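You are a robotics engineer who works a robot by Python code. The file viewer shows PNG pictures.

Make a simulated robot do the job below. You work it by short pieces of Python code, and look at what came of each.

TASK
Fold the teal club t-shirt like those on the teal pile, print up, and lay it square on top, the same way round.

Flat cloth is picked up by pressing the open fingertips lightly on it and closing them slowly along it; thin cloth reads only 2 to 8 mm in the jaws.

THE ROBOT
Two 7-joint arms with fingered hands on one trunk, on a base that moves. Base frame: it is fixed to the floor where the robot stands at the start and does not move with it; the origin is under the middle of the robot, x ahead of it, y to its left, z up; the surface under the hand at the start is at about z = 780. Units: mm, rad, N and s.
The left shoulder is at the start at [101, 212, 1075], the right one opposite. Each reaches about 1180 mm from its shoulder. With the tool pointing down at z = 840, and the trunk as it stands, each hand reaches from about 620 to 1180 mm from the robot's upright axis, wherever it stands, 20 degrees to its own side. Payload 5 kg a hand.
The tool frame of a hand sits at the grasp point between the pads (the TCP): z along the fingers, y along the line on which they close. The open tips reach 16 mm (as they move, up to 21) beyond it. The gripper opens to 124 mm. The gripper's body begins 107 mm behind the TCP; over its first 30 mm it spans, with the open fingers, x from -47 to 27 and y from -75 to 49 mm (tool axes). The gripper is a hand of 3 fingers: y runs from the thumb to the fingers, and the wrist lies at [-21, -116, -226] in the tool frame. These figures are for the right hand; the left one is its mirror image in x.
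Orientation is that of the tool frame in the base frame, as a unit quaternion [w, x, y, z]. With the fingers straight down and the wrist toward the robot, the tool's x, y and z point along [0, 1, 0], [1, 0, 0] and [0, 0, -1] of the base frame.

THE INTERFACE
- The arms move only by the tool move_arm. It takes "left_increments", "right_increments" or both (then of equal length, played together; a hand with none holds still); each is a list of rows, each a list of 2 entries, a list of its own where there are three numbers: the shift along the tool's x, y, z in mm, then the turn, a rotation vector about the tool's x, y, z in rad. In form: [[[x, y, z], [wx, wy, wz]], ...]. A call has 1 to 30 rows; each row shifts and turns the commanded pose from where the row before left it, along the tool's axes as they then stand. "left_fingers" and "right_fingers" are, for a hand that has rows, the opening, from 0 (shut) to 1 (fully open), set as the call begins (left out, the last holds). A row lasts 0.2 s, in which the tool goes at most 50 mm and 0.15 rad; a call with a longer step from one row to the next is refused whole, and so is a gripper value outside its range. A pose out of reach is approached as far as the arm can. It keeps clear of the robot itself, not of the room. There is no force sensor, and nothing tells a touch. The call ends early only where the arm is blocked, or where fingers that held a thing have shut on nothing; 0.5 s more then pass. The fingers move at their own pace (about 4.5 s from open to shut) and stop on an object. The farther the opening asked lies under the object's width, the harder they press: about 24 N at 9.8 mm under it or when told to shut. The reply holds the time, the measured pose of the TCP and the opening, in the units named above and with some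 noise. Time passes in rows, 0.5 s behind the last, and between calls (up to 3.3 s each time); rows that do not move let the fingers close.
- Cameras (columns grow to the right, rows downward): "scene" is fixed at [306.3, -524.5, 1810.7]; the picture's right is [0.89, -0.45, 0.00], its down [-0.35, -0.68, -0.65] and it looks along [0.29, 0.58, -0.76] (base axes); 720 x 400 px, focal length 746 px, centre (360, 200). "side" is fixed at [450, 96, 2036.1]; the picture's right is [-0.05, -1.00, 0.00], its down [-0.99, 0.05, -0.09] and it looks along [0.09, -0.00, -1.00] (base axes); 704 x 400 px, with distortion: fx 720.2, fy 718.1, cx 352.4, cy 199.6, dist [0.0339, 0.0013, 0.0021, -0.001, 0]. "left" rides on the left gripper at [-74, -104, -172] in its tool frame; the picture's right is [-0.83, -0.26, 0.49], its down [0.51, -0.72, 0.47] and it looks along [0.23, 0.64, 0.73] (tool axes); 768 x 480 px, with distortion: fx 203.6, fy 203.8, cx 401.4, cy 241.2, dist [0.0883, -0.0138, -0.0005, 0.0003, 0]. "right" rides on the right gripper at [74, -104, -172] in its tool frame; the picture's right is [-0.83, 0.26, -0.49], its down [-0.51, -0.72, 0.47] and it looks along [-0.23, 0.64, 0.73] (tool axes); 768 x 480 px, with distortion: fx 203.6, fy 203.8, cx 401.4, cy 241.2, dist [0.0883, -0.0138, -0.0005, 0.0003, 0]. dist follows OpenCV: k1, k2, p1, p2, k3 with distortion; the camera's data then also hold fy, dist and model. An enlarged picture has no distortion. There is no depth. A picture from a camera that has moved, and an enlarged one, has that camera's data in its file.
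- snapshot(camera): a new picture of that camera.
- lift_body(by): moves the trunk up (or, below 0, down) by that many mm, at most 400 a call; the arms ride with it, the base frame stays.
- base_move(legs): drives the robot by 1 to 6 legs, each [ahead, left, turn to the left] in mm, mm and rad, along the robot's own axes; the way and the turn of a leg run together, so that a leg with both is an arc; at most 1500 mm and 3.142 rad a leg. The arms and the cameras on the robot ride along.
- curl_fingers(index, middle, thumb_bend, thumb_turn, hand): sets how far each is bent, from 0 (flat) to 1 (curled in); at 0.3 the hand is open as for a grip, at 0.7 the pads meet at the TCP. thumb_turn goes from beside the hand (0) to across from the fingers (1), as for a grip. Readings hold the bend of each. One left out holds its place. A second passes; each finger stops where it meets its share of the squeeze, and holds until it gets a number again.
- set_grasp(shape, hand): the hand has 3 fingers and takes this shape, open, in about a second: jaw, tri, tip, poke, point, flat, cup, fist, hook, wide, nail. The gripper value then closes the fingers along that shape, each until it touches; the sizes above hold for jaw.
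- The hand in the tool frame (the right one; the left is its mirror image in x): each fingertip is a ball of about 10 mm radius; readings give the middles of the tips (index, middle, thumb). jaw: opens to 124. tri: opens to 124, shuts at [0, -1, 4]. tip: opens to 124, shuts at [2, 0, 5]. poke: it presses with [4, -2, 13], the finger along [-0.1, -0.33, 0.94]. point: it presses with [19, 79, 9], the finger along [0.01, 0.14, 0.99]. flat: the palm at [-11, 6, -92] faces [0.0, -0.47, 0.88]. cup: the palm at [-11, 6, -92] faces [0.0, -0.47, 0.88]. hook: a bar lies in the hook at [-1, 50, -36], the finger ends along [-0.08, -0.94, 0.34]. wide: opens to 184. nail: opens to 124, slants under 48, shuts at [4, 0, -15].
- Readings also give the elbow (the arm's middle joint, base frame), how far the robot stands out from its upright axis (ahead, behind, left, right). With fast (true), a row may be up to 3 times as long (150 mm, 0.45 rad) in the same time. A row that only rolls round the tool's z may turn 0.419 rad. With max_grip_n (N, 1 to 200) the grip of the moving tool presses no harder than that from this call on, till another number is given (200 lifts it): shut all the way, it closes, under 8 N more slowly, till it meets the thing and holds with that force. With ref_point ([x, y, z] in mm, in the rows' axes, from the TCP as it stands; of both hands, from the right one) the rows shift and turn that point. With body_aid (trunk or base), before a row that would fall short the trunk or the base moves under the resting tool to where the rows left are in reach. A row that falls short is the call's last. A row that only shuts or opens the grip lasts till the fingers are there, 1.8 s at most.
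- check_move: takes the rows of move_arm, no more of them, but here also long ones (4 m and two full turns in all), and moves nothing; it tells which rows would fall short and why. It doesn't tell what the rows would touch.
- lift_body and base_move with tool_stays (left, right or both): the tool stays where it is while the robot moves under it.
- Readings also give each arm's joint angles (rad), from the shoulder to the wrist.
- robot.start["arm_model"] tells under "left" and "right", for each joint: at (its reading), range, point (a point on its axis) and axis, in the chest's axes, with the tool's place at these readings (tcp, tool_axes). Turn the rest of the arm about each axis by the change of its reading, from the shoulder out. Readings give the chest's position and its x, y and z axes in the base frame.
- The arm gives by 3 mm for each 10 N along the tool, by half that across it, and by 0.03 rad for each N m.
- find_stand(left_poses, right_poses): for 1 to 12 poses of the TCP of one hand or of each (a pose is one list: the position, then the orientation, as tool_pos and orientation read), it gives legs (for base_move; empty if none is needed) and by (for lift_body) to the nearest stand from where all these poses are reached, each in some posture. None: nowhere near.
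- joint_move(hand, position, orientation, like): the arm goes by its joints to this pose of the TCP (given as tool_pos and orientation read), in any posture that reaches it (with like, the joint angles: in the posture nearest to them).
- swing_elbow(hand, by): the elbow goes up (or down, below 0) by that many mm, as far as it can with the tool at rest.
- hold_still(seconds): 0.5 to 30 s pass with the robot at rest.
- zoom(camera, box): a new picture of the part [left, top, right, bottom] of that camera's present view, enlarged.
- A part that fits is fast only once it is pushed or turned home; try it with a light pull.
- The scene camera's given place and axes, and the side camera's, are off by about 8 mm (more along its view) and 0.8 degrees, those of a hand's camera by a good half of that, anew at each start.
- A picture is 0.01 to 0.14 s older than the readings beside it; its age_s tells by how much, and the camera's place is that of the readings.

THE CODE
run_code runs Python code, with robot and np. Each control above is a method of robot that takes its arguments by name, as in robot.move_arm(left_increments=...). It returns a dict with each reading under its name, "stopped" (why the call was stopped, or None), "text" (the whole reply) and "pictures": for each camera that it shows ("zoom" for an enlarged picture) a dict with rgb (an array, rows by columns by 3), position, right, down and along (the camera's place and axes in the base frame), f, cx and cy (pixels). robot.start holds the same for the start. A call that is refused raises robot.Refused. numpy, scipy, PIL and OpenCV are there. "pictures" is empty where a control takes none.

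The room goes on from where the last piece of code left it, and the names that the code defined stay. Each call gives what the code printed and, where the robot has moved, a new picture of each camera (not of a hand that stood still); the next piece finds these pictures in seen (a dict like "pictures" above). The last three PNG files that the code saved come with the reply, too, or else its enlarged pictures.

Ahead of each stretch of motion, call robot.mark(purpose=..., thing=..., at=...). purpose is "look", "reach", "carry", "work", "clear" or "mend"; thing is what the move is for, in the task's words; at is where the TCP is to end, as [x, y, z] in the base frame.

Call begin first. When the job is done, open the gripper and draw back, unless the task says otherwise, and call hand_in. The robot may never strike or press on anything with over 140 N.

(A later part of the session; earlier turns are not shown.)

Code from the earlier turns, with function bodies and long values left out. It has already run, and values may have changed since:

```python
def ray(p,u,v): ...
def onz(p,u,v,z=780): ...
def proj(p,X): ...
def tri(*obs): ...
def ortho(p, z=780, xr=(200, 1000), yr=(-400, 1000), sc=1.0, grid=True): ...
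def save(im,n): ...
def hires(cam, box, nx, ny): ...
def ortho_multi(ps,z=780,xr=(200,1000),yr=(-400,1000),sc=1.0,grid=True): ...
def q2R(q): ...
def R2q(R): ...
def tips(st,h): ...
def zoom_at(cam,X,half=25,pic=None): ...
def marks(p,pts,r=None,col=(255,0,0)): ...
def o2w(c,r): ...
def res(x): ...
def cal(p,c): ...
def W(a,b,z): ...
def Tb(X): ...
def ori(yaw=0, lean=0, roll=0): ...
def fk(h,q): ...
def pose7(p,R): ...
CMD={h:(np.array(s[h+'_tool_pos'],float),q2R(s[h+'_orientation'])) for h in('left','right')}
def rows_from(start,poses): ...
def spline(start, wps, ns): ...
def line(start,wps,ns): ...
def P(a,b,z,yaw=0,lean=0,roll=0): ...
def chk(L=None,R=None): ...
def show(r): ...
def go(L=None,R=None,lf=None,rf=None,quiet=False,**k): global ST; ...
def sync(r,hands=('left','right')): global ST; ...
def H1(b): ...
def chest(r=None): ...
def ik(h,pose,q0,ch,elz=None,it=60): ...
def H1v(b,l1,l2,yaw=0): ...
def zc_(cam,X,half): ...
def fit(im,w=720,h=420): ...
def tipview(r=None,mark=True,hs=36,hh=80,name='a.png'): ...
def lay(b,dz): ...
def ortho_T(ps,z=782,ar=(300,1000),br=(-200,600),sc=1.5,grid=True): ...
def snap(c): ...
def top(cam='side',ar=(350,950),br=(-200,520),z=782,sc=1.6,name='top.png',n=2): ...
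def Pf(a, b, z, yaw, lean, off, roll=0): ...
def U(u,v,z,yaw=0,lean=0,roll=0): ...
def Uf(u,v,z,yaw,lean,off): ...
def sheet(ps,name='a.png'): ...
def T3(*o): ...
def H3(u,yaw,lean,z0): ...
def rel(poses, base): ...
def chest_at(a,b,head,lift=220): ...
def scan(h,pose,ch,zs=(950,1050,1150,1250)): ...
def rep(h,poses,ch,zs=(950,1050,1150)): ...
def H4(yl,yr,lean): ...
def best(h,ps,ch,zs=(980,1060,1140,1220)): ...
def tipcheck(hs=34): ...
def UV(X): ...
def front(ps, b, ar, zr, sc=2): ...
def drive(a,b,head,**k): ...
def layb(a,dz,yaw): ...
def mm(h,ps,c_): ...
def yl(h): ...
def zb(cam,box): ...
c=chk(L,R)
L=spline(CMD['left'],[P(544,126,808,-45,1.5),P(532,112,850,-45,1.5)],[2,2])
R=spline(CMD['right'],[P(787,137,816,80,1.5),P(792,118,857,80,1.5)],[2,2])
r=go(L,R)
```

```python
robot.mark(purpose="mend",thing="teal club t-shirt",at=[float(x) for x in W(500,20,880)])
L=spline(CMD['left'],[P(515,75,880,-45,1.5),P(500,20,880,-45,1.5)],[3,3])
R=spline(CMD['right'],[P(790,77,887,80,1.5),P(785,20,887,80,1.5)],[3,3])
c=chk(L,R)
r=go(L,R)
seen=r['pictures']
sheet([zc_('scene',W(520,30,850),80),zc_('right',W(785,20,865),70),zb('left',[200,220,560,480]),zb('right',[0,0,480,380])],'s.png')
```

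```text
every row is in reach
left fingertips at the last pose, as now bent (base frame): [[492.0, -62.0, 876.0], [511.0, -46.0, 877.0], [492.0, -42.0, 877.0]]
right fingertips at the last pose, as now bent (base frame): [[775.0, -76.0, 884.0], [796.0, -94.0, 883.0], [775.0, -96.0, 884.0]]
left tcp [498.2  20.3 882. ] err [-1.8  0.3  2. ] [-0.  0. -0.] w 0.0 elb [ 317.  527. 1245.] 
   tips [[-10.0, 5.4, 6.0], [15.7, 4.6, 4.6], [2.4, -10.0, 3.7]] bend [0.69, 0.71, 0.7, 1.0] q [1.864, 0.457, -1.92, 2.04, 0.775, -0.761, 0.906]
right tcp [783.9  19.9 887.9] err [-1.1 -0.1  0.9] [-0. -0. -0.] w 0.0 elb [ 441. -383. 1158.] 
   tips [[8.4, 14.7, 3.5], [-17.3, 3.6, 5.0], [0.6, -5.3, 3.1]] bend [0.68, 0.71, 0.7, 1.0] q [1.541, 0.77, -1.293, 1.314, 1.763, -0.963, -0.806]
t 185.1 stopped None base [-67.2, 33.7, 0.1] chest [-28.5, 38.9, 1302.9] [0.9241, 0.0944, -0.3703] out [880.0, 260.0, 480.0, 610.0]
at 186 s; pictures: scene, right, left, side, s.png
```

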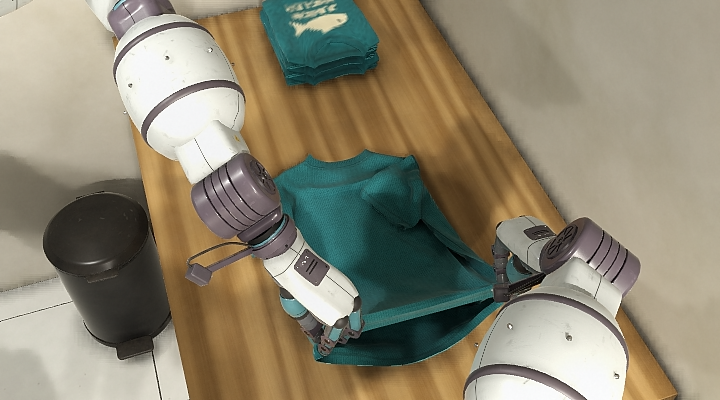

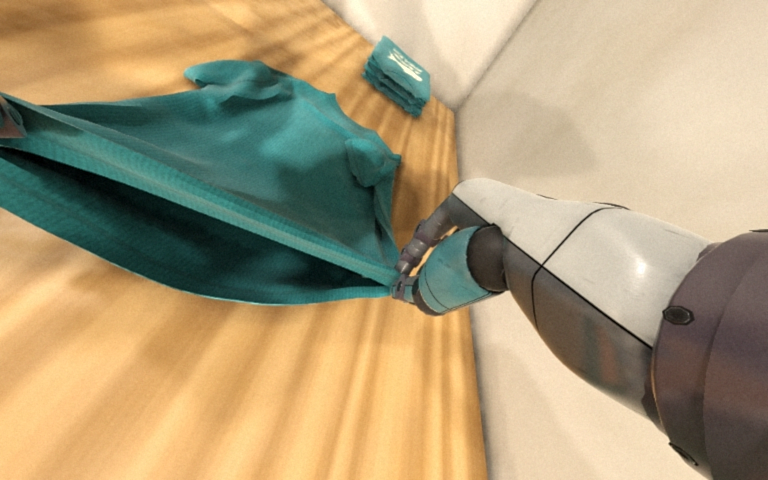

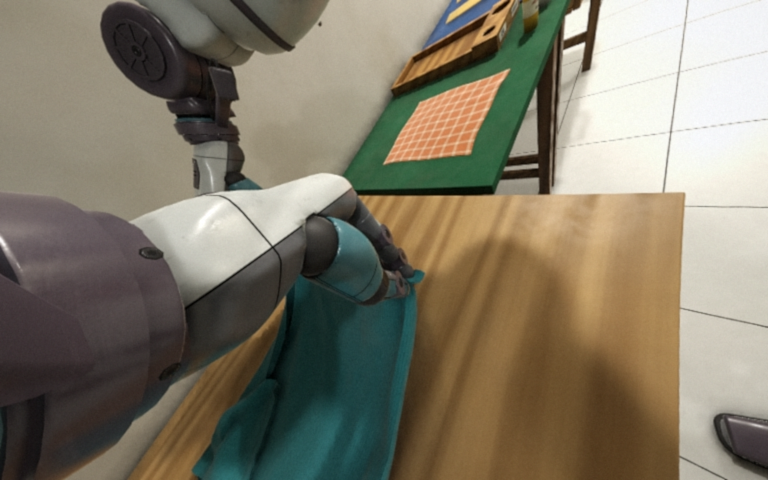

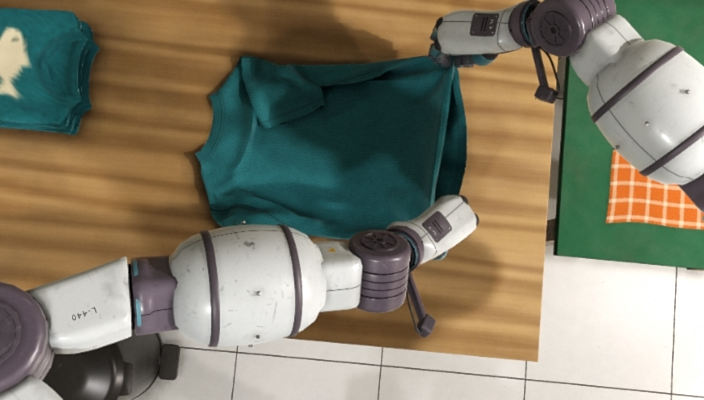

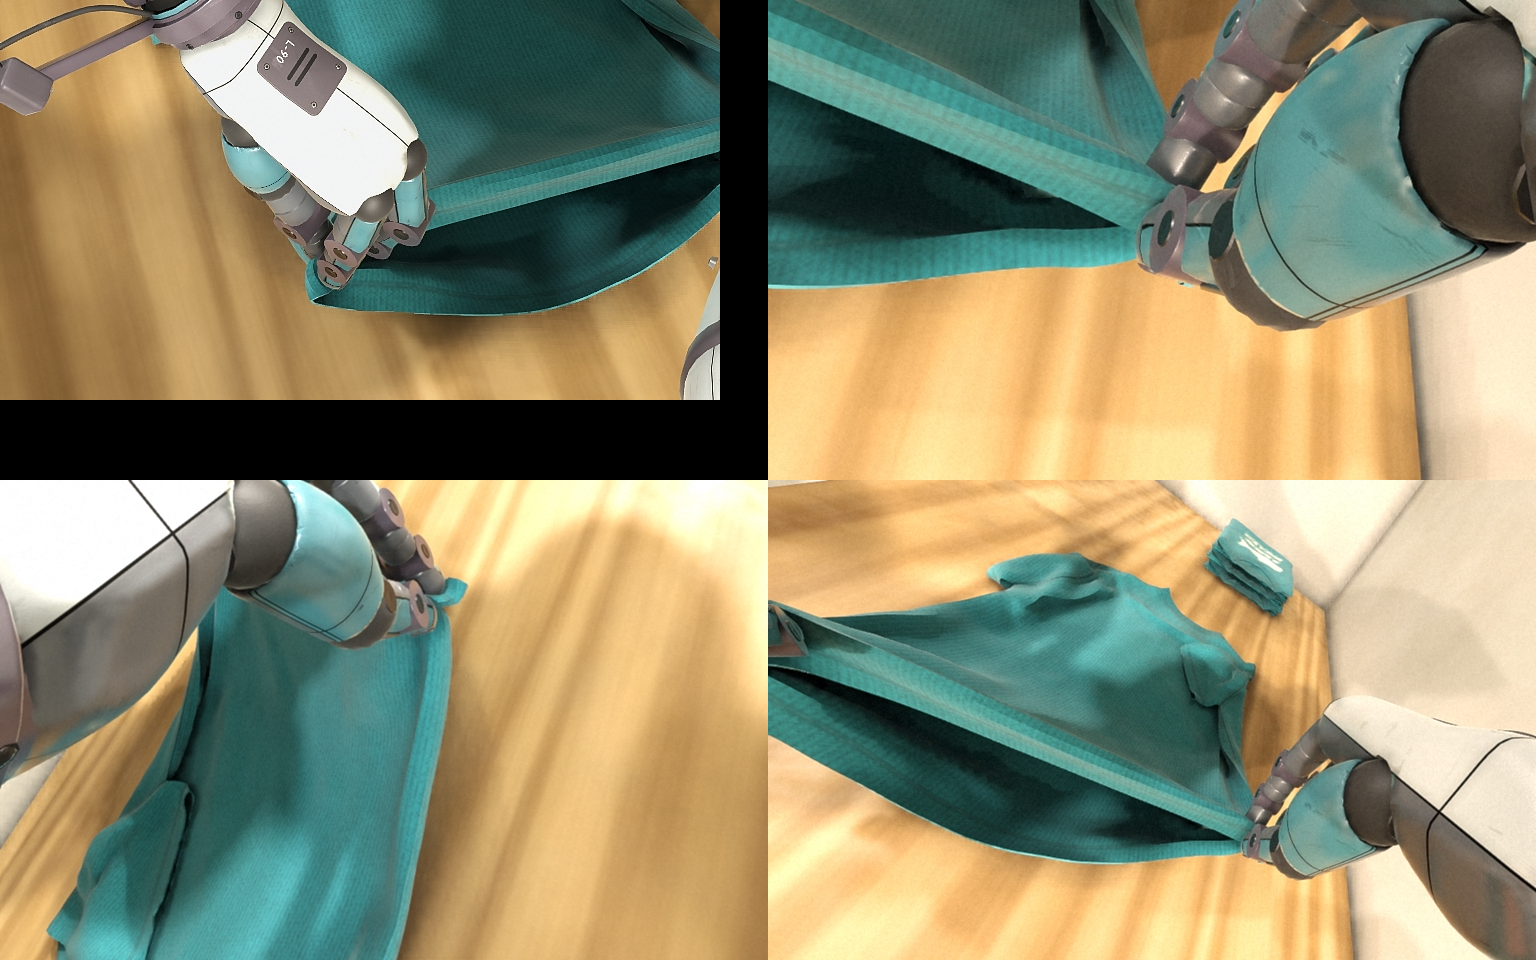

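```python
robot.mark(purpose="mend",thing="teal club t-shirt",at=[float(x) for x in W(498,-30,798)])
L=spline(CMD['left'],[P(499,-10,845,-45,1.5),P(498,-27,812,-45,1.5),P(498,-31,797,-45,1.5)],[3,2,2])
R=spline(CMD['right'],[P(785,-10,852,80,1.5),P(785,-27,820,80,1.5),P(785,-31,806,80,1.5)],[3,2,2])
c=chk(L,R)
r=go(L,R)
seen=r['pictures']
top(ar=(380,900),br=(-100,520),sc=1.8,name='t.png')
sheet([zc_('scene',W(520,0,790),80),zc_('right',W(785,-31,790),70),zb('left',[150,220,560,480]),zb('right',[0,0,480,380])],'s.png')
```

```text
every row is in reach
left fingertips at the last pose, as now bent (base frame): [[482.0, -112.0, 793.0], [502.0, -96.0, 794.0], [483.0, -92.0, 795.0]]
right fingertips at the last pose, as now bent (base frame): [[768.0, -126.0, 803.0], [788.0, -144.0, 802.0], [767.0, -147.0, 803.0]]
left tcp [496.1 -31.8 799.3] err [-1.9 -0.8  2.3] [-0. -0.  0.] w 0.0 elb [ 336.  475. 1177.] 
   tips [[-10.0, 5.4, 6.0], [15.7, 4.6, 4.6], [2.4, -10.0, 3.7]] bend [0.69, 0.71, 0.7, 1.0] q [1.716, 0.337, -1.939, 1.913, 0.62, -0.761, 0.974]
right tcp [783.5 -31.9 806.5] err [-1.5 -0.9  0.5] [-0.01 -0.   -0.  ] w 0.0 elb [ 423. -395. 1127.] 
   tips [[8.4, 14.7, 3.5], [-17.3, 3.6, 5.0], [0.6, -5.3, 3.1]] bend [0.68, 0.71, 0.7, 1.0] q [1.435, 0.787, -1.285, 1.229, 1.819, -0.911, -0.977]
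t 187.4 stopped None base [-67.2, 33.6, 0.1] chest [-28.7, 38.0, 1303.4] [0.9247, 0.0945, -0.3687] out [860.0, 260.0, 420.0, 610.0]
at 187 s; pictures: scene, right, left, side, t.png, s.png
```

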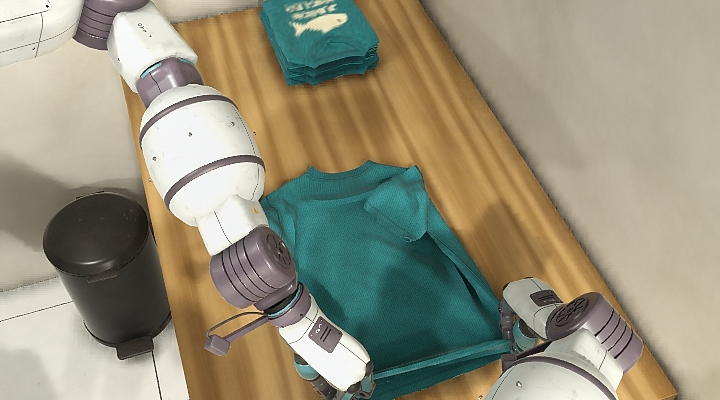

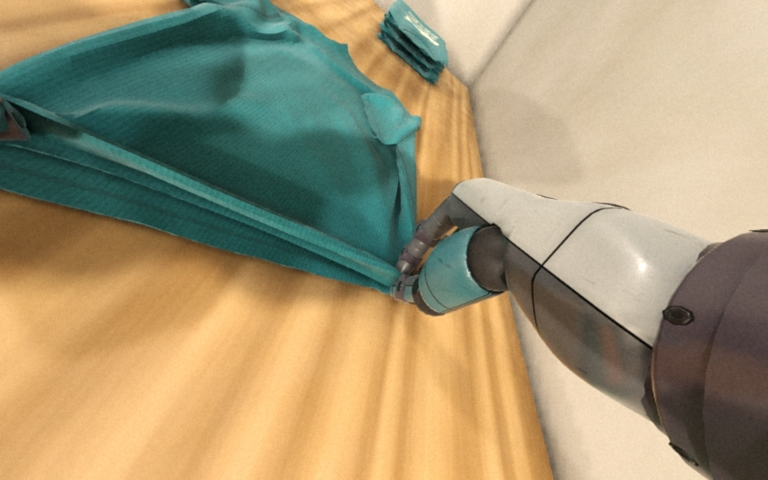

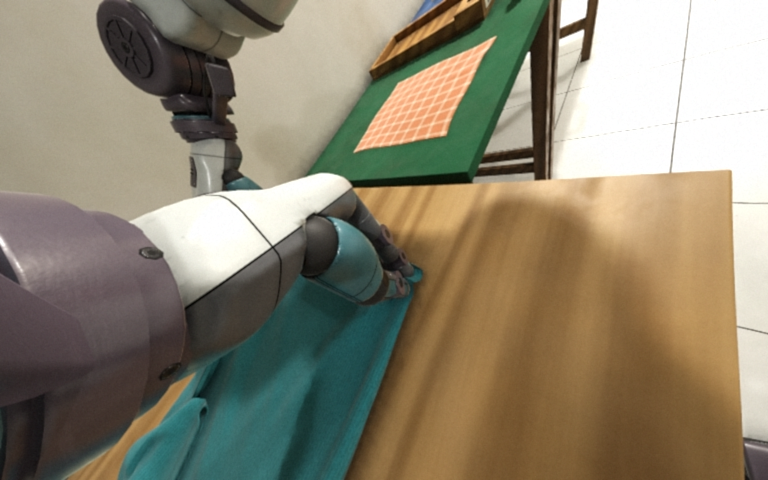

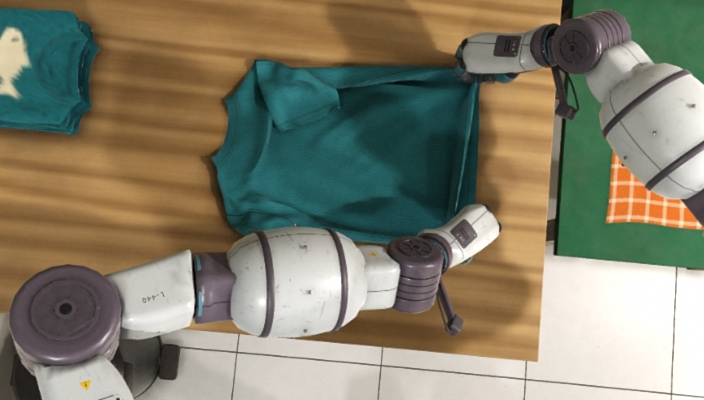

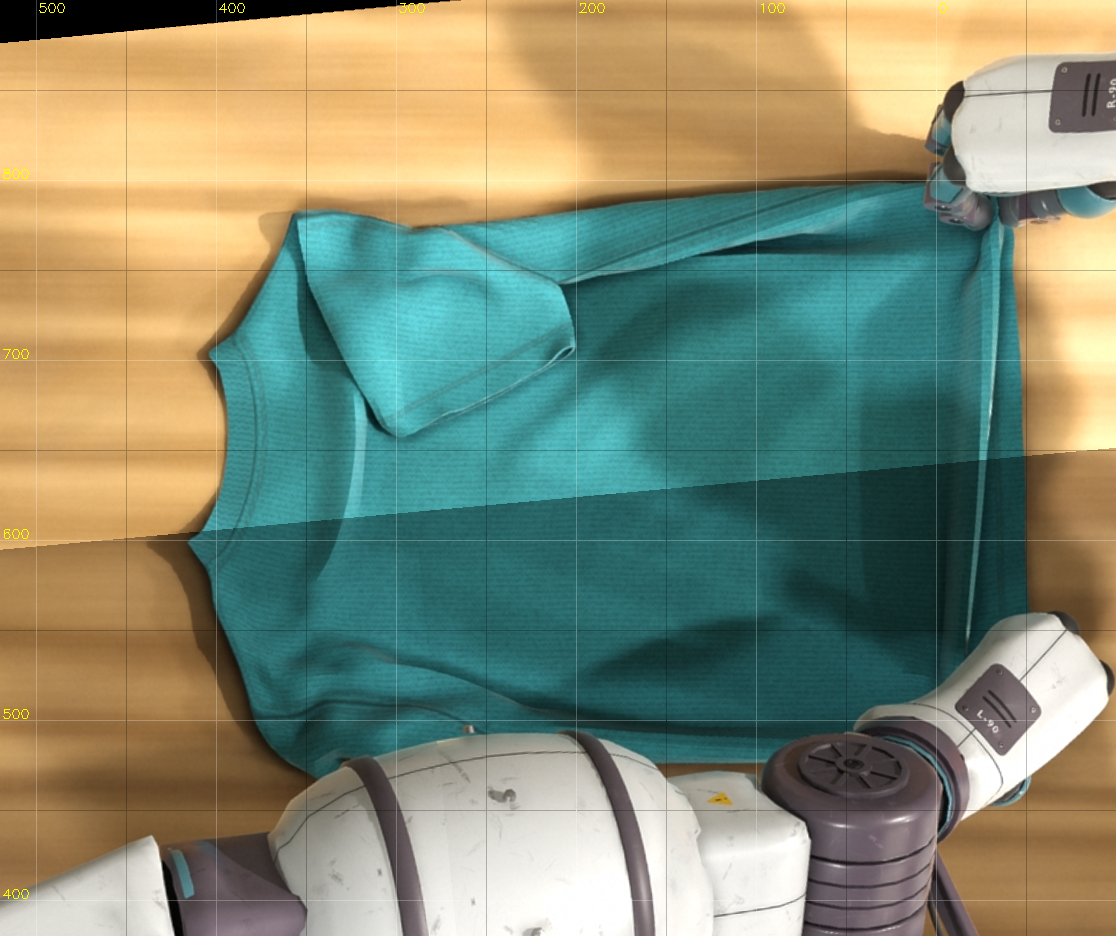

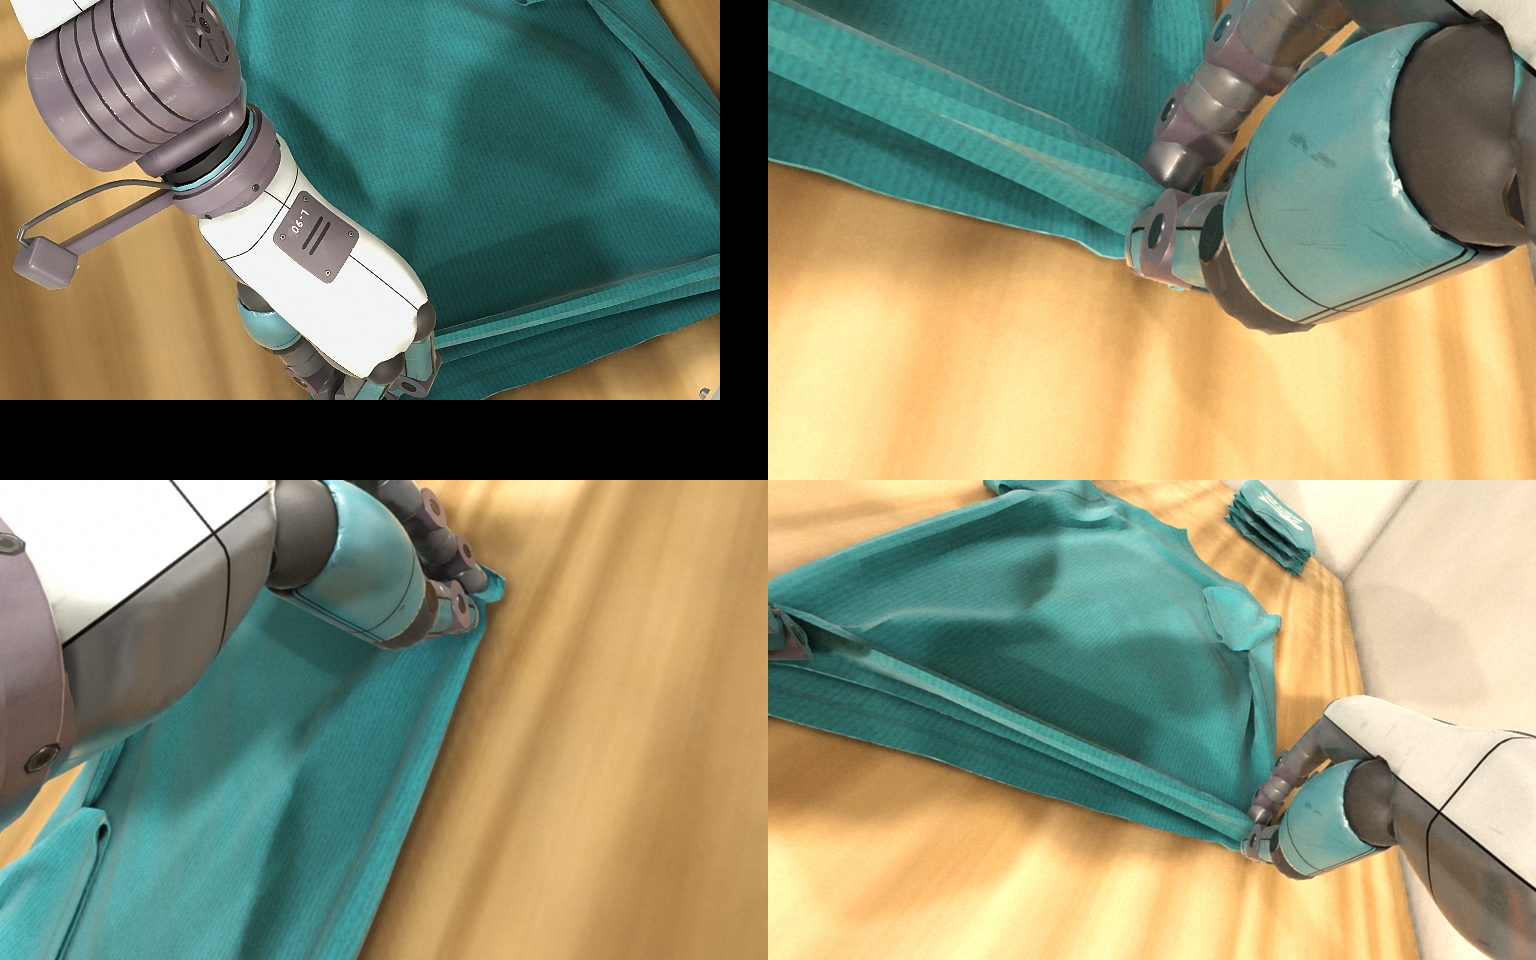

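```python
robot.mark(purpose="reach",thing="teal club t-shirt",at=[float(x) for x in W(694,270,822)])
L=spline(CMD['left'],[P(498,-31,797,-45,1.5),P(499,-30,818,-45,1.5),P(530,20,865,-48,1.5),P(660,220,865,-58,1.5),P(694,270,822,-62,1.5)],[4,2,3,6,3])
c=chk(L,None)
if 'every row is in reach' in c['text']:
    r=go(L,None,lf=0.25)
    top(ar=(380,900),br=(-100,520),sc=1.8,name='t.png')
    tipview(r,name='s.png')
```

```text
every row is in reach
left fingertips at the last pose, as now bent (base frame): [[717.0, 160.0, 818.0], [740.0, 169.0, 819.0], [723.0, 178.0, 820.0]]
left tcp [693.7 268.7 822.6] err [-0.3 -1.3  0.6] [-0. -0. -0.] w 31.4 elb [ 283.  560. 1211.] 
   tips [[-8.8, 25.1, 4.9], [17.1, 25.1, 5.1], [0.3, -25.6, 3.2]] bend [0.6, 0.6, 0.6, 1.0] q [1.773, 0.555, -1.833, 1.293, 2.075, -0.675, -0.908]
right tcp [784.  -31.4 806.4] err [-1.  -0.4  0.4] [-0. -0. -0.] w 0.0 elb [ 423. -395. 1127.] 
   tips [[8.4, 14.7, 3.5], [-17.3, 3.6, 5.0], [0.6, -5.3, 3.1]] bend [0.68, 0.71, 0.7, 1.0] q [1.438, 0.787, -1.285, 1.229, 1.817, -0.913, -0.976]
t 192.1 stopped None base [-67.2, 33.6, 0.1] chest [-28.2, 38.1, 1302.6] [0.924, 0.0945, -0.3706] out [870.0, 260.0, 530.0, 610.0]
at 193 s; pictures: scene, left, side, t.png, s.png
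```

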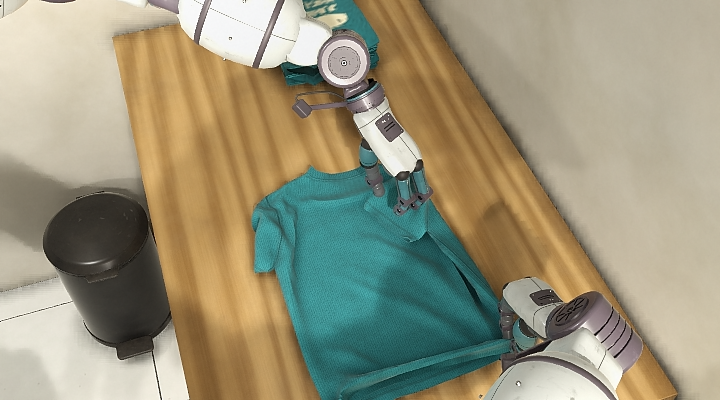

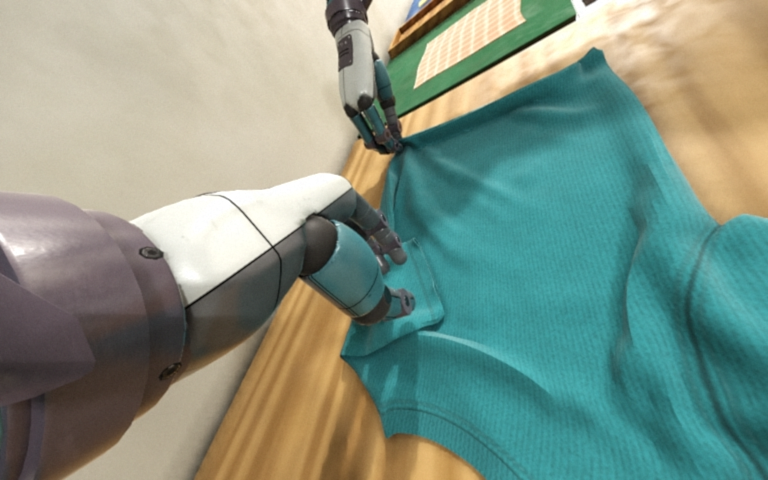

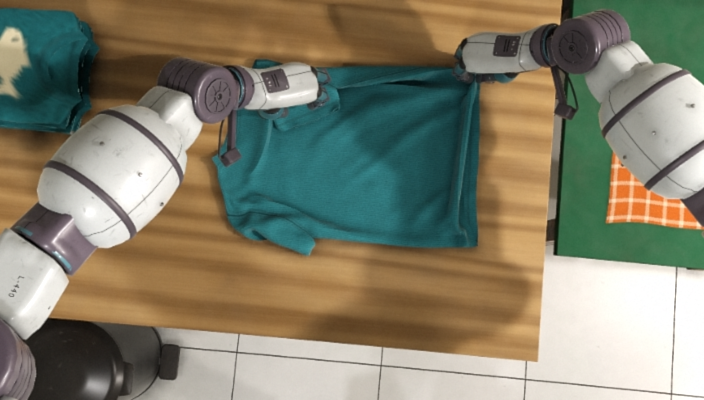

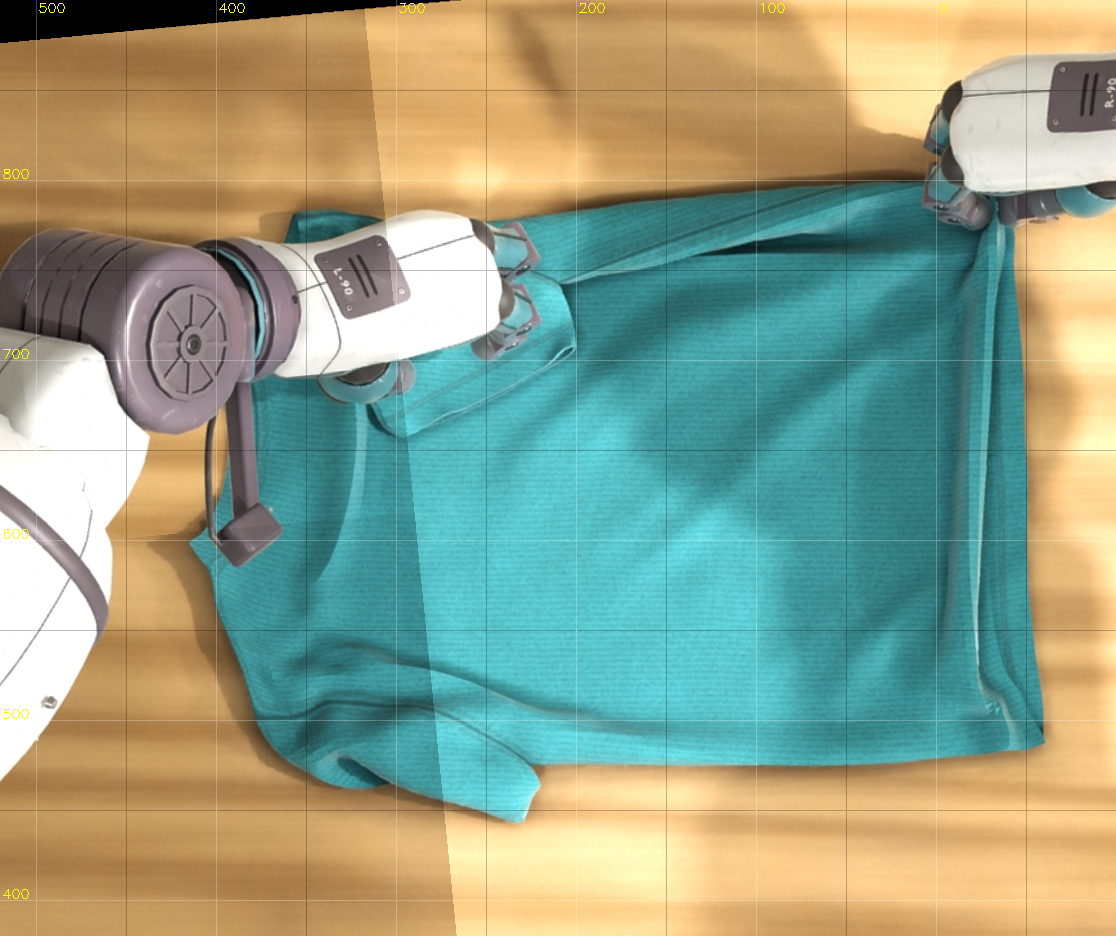

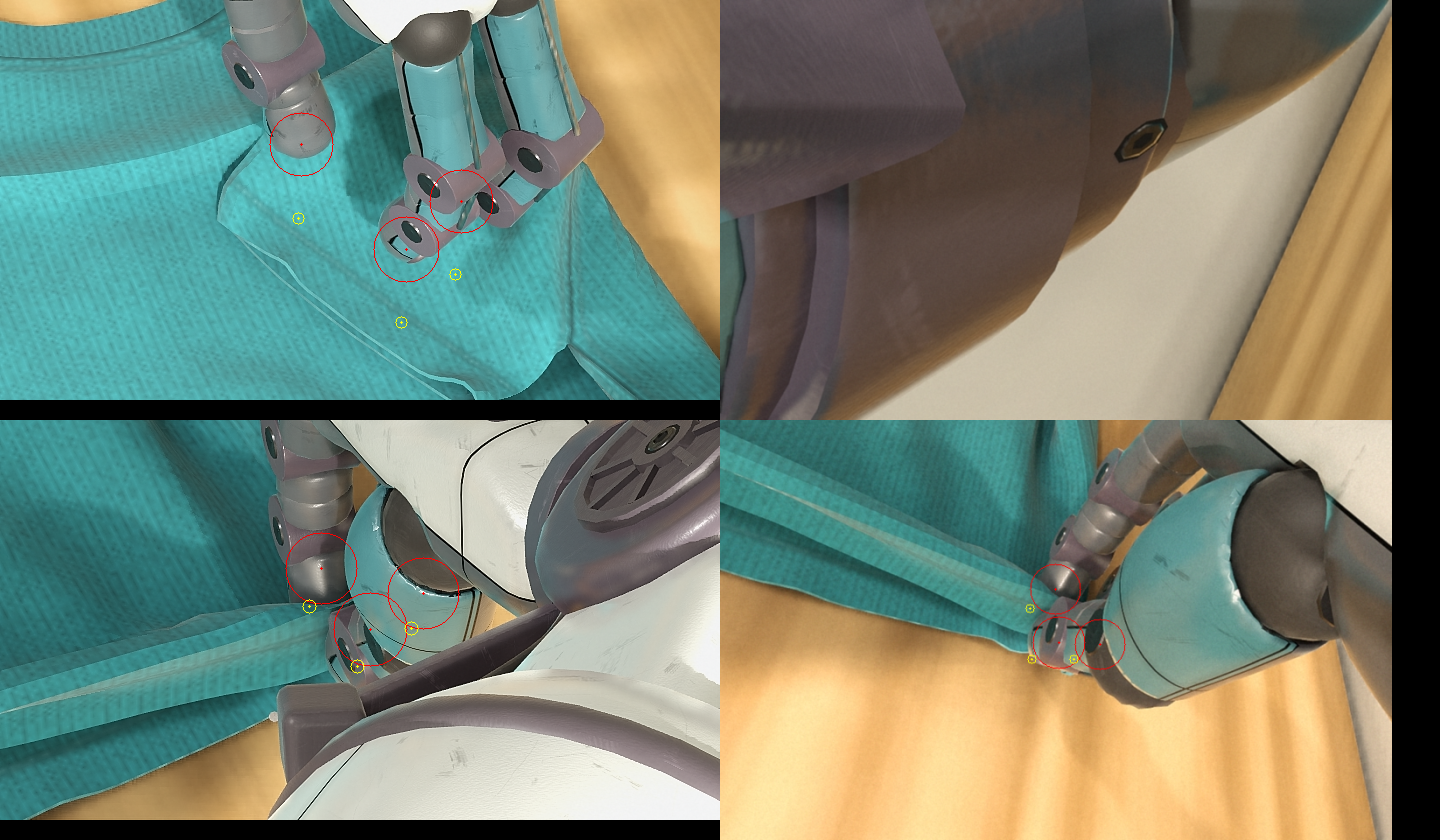

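```python
robot.mark(purpose="reach",thing="teal club t-shirt",at=[float(x) for x in W(691,268,796)])
L=spline(CMD['left'],[P(692,269,805,-62,1.5),P(691,268,796,-62,1.5)],[2,2])
r=go(L,None)
seen=r['pictures']
tipview(r,name='s.png')
```

```text
left tcp [690.7 267.1 798.2] err [-0.3 -0.9  2.2] [-0. -0. -0.] w 31.4 elb [ 283.  556. 1195.] 
   tips [[-8.8, 25.1, 4.9], [17.1, 25.1, 5.1], [0.3, -25.6, 3.2]] bend [0.6, 0.6, 0.6, 1.0] q [1.733, 0.545, -1.822, 1.272, 2.059, -0.66, -0.923]
right tcp [783.7 -31.3 806.8] err [-1.3 -0.3  0.8] [-0. -0. -0.] w 0.0 elb [ 423. -395. 1127.] 
   tips [[8.4, 14.7, 3.5], [-17.3, 3.6, 5.0], [0.6, -5.3, 3.1]] bend [0.68, 0.71, 0.7, 1.0] q [1.436, 0.787, -1.285, 1.227, 1.817, -0.913, -0.976]
t 193.8 stopped None base [-67.2, 33.6, 0.1] chest [-28.7, 38.2, 1303.0] [0.9243, 0.0945, -0.3698] out [870.0, 260.0, 520.0, 610.0]
at 194 s; pictures: scene, left, side, s.png
```

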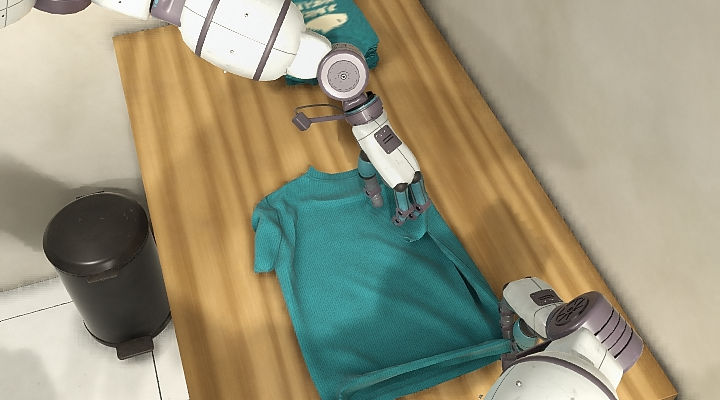

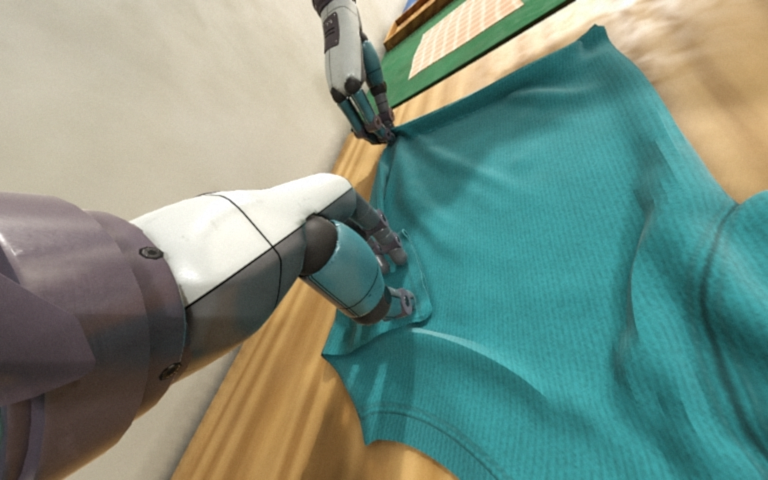

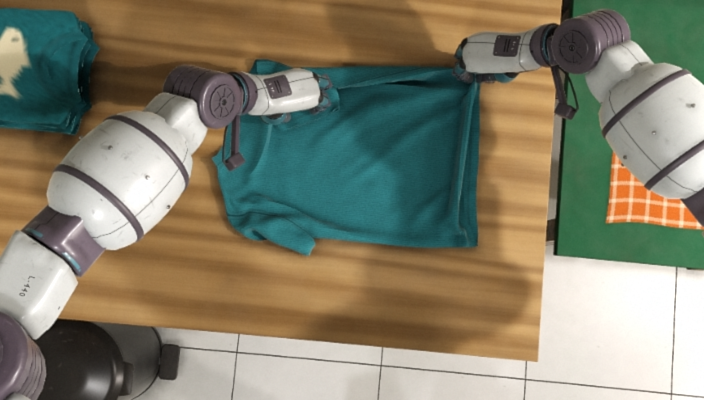

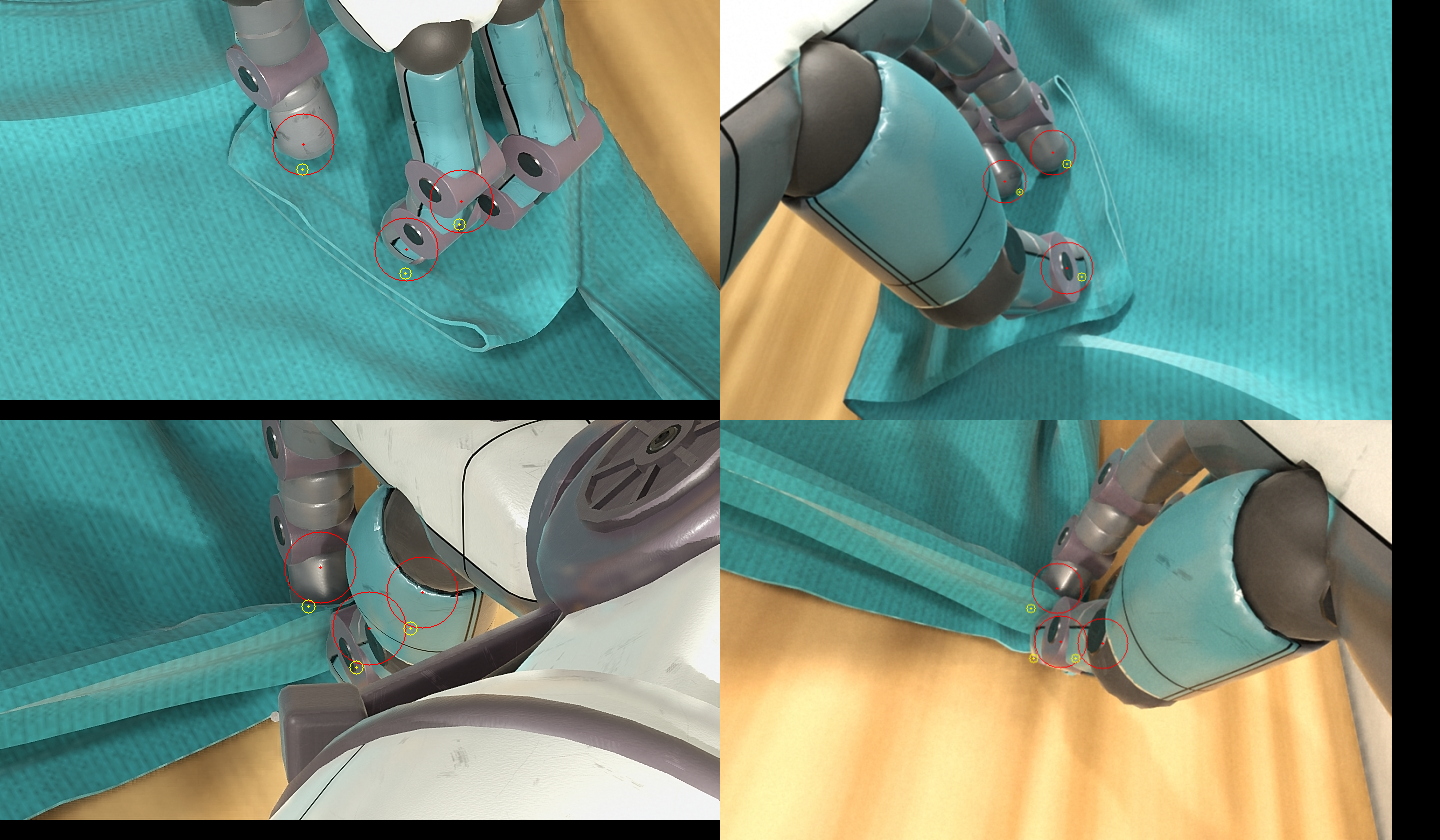

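```python
robot.mark(purpose="work",thing="teal club t-shirt",at=[float(x) for x in W(672,268,832)])
L=spline(CMD['left'],[P(691,268,796,-62,1.5)],[7])
r=go(L,None,lf=0.0,quiet=True)
L=spline(CMD['left'],[P(689,268,812,-62,1.5),P(672,268,832,-62,1.5)],[2,2])
R=spline(CMD['right'],[P(778,-31,830,80,1.5),P(750,-31,852,80,1.5)],[2,2])
r=go(L,R)
seen=r['pictures']
sheet([zc_('scene',W(690,270,800),80),zc_('left',W(672,268,810),70),zc_('right',W(750,-31,820),70),zc_('scene',W(740,10,800),90)],'s.png')
```

```text
left tcp [671.1 266.5 833.3] err [-0.9 -1.5  1.3] [ 0. -0. -0.] w 0.0 elb [ 272.  577. 1226.] 
   tips [[-9.2, 3.4, 4.3], [16.3, 5.1, 5.2], [2.5, -10.4, 3.5]] bend [0.7, 0.71, 0.7, 1.0] q [1.808, 0.597, -1.868, 1.393, 2.042, -0.641, -0.843]
right tcp [748.4 -31.2 852.7] err [-1.6 -0.2  0.7] [-0.  0. -0.] w 0.0 elb [ 410. -431. 1149.] 
   tips [[8.4, 14.7, 3.5], [-17.3, 3.6, 5.0], [0.6, -5.3, 3.1]] bend [0.68, 0.71, 0.7, 1.0] q [1.466, 0.878, -1.292, 1.415, 1.777, -0.915, -0.838]
t 199.1 stopped None base [-67.2, 33.6, 0.1] chest [-28.2, 38.1, 1302.5] [0.9239, 0.0944, -0.3709] out [840.0, 260.0, 550.0, 640.0]
at 203 s; pictures: scene, right, left, side, s.png
```

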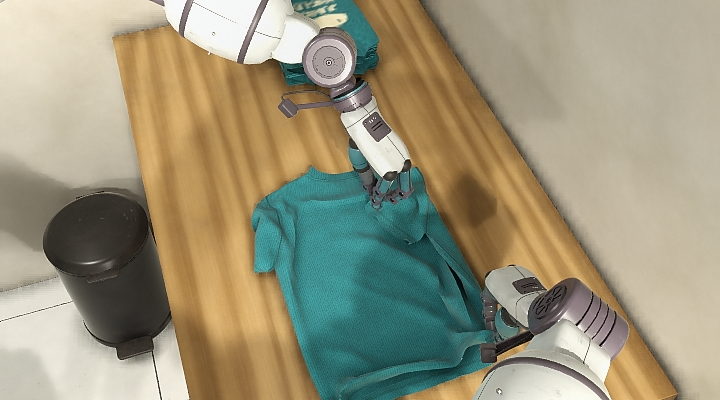

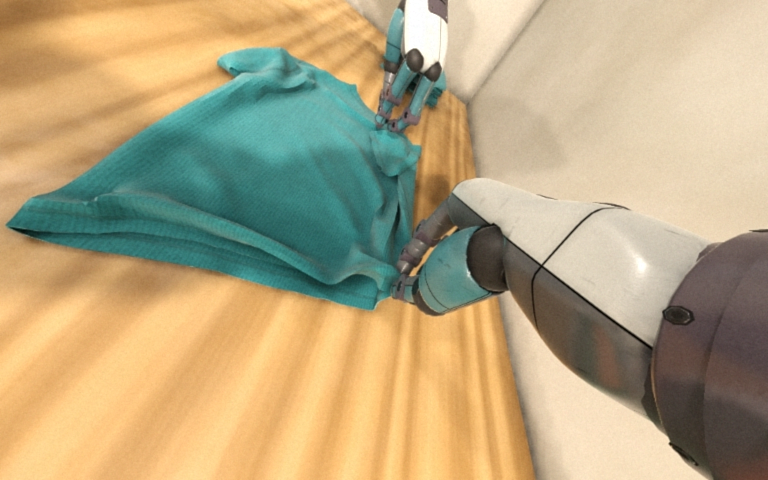

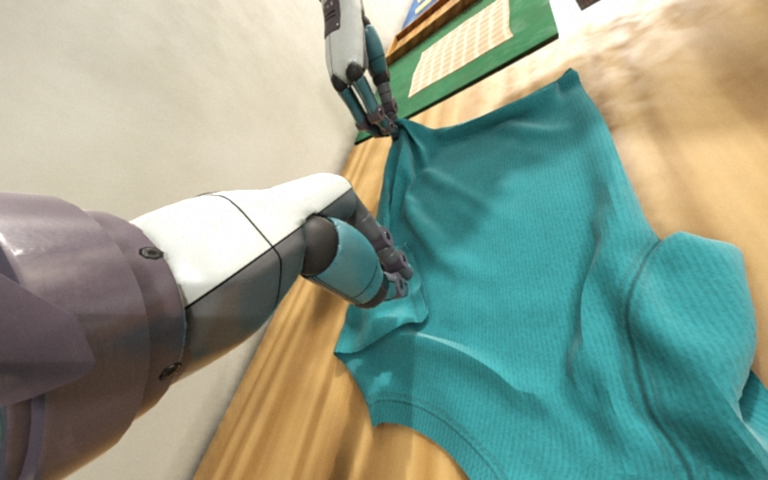

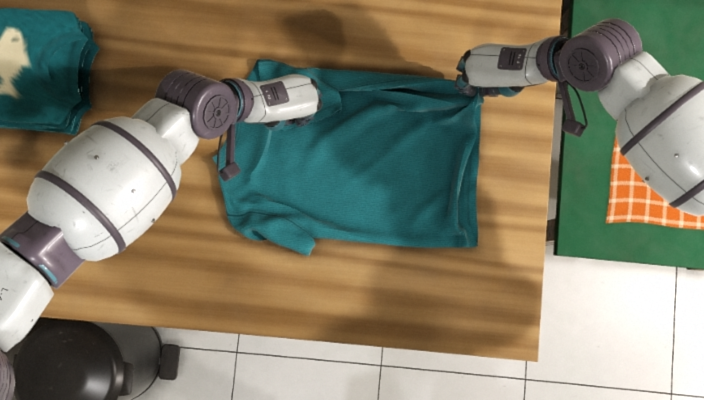

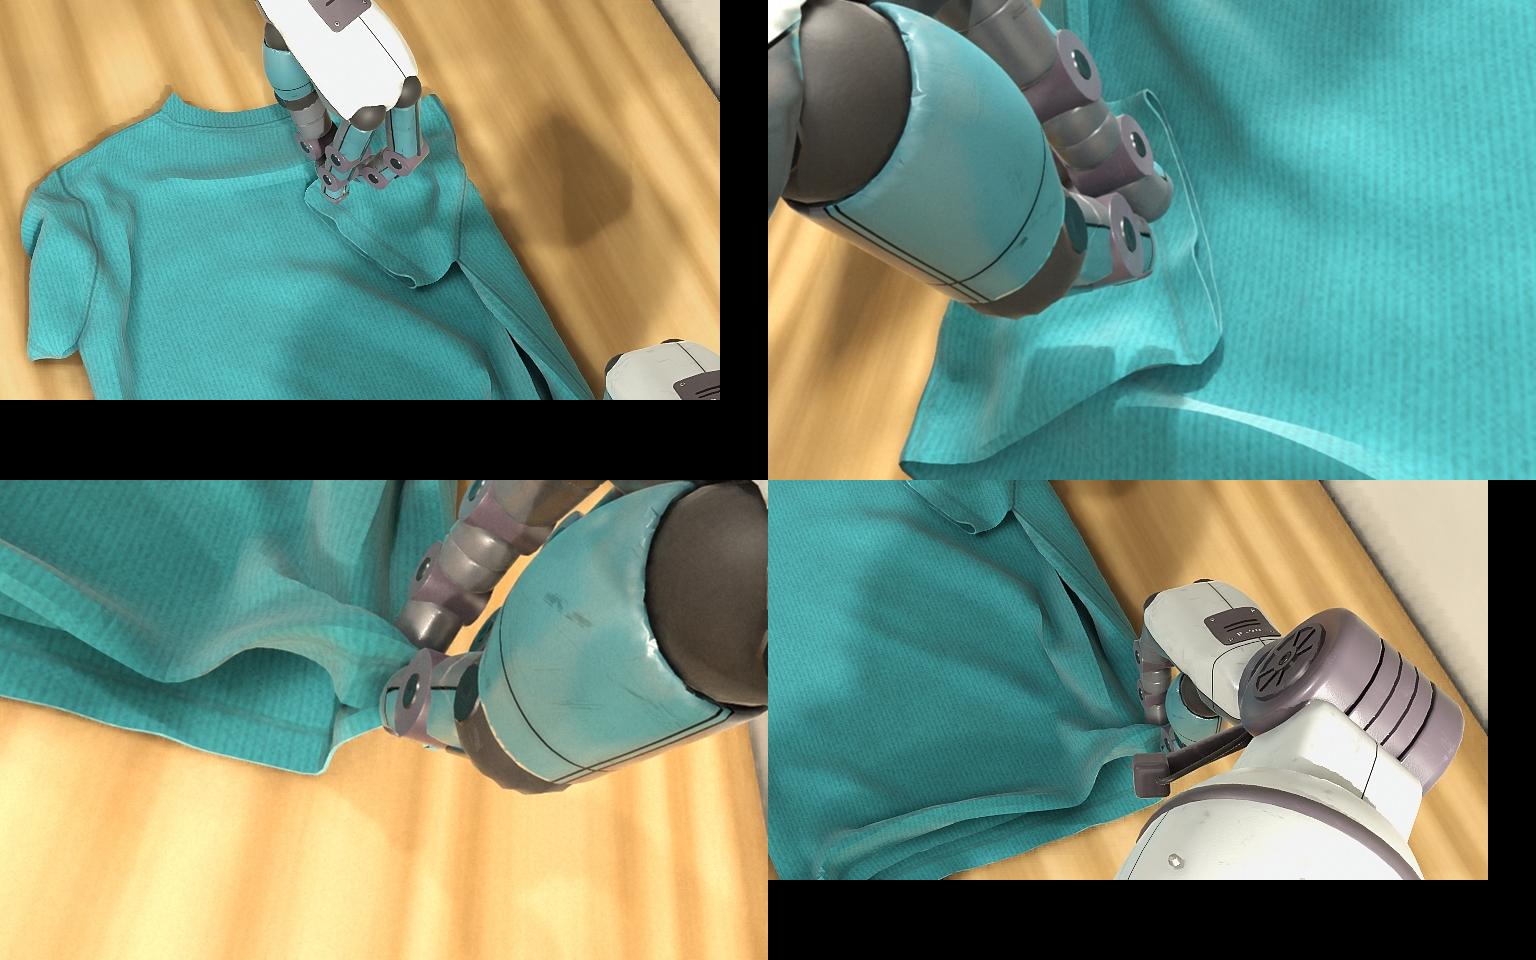

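```python
robot.mark(purpose="mend",thing="teal club t-shirt",at=[float(x) for x in W(690,267,792.5)])
L=spline(CMD['left'],[P(686,268,826,-62,1.5),P(690,267,806,-62,1.5),P(690,267,792.5,-62,1.5)],[5,2,2])
r=go(L,None,lf=0.27)
L=spline(CMD['left'],[P(690,267,792.5,-62,1.5)],[8])
r=go(L,None,lf=0.0)
L=spline(CMD['left'],[P(688,267,812,-62,1.5),P(672,268,830,-62,1.5)],[2,2])
r=go(L,None)
seen=r['pictures']
sheet([zc_('scene',W(690,270,800),80),zc_('left',W(672,268,810),70)],'s.png')
print(Tb(P(0,0,0,80,1.5,30)[1][:,2]))
```

```text
left tcp [689.5 265.9 795.1] err [-0.5 -1.1  2.6] [-0. -0. -0.] w 34.1 elb [ 284.  555. 1196.] 
   tips [[-8.2, 27.3, 4.7], [16.5, 25.8, 5.3], [1.0, -28.4, 2.8]] bend [0.59, 0.59, 0.58, 1.0] q [1.738, 0.541, -1.836, 1.274, 2.072, -0.648, -0.929]
right tcp [748.3 -31.1 853.1] err [-1.7 -0.1  1.1] [-0.  0. -0.] w 0.0 elb [ 410. -430. 1149.] 
   tips [[8.4, 14.7, 3.5], [-17.3, 3.6, 5.0], [0.6, -5.3, 3.1]] bend [0.68, 0.71, 0.7, 1.0] q [1.466, 0.878, -1.292, 1.415, 1.777, -0.915, -0.84]
t 206.4 stopped None base [-67.2, 33.6, 0.1] chest [-28.5, 38.1, 1302.6] [0.924, 0.0944, -0.3705] out [860.0, 260.0, 520.0, 640.0]
left tcp [689.3 265.7 794.9] err [-0.7 -1.3  2.4] [ 0. -0. -0.] w 0.0 elb [ 284.  555. 1196.] 
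   tips [[-8.5, 4.6, 5.0], [17.5, 0.8, 4.1], [1.2, -11.8, 3.6]] bend [0.7, 0.72, 0.7, 1.0] q [1.738, 0.541, -1.836, 1.274, 2.07, -0.649, -0.927]
right tcp [747.9 -31.2 853.2] err [-2.1 -0.2  1.2] [-0.  0. -0.] w 0.0 elb [ 410. -431. 1149.] 
   tips [[8.4, 14.7, 3.5], [-17.3, 3.6, 5.0], [0.6, -5.3, 3.1]] bend [0.68, 0.71, 0.7, 1.0] q [1.464, 0.878, -1.292, 1.415, 1.777, -0.915, -0.838]
t 210.1 stopped None base [-67.2, 33.6, 0.1] chest [-28.7, 38.1, 1302.6] [0.9241, 0.0944, -0.3704] out [860.0, 260.0, 520.0, 640.0]
left tcp [670.8 266.7 831.5] err [-1.2 -1.3  1.5] [ 0. -0. -0.] w 0.0 elb [ 272.  576. 1225.] 
   tips [[-8.0, 4.3, 5.4], [17.5, 0.8, 4.1], [1.2, -11.8, 3.6]] bend [0.7, 0.72, 0.7, 1.0] q [1.799, 0.595, -1.864, 1.386, 2.04, -0.641, -0.846]
right tcp [747.9 -31.1 852.6] err [-2.1 -0.1  0.6] [-0.  0. -0.] w 0.0 elb [ 409. -430. 1150.] 
   tips [[8.4, 14.7, 3.5], [-17.3, 3.6, 5.0], [0.6, -5.3, 3.1]] bend [0.68, 0.71, 0.7, 1.0] q [1.463, 0.876, -1.292, 1.412, 1.778, -0.913, -0.841]
t 211.5 stopped None base [-67.2, 33.6, 0.1] chest [-29.0, 38.2, 1304.0] [0.9249, 0.0945, -0.3682] out [840.0, 260.0, 550.0, 640.0]
[-0.49  0.11 -0.87]
at 212 s; pictures: scene, side, s.png
```

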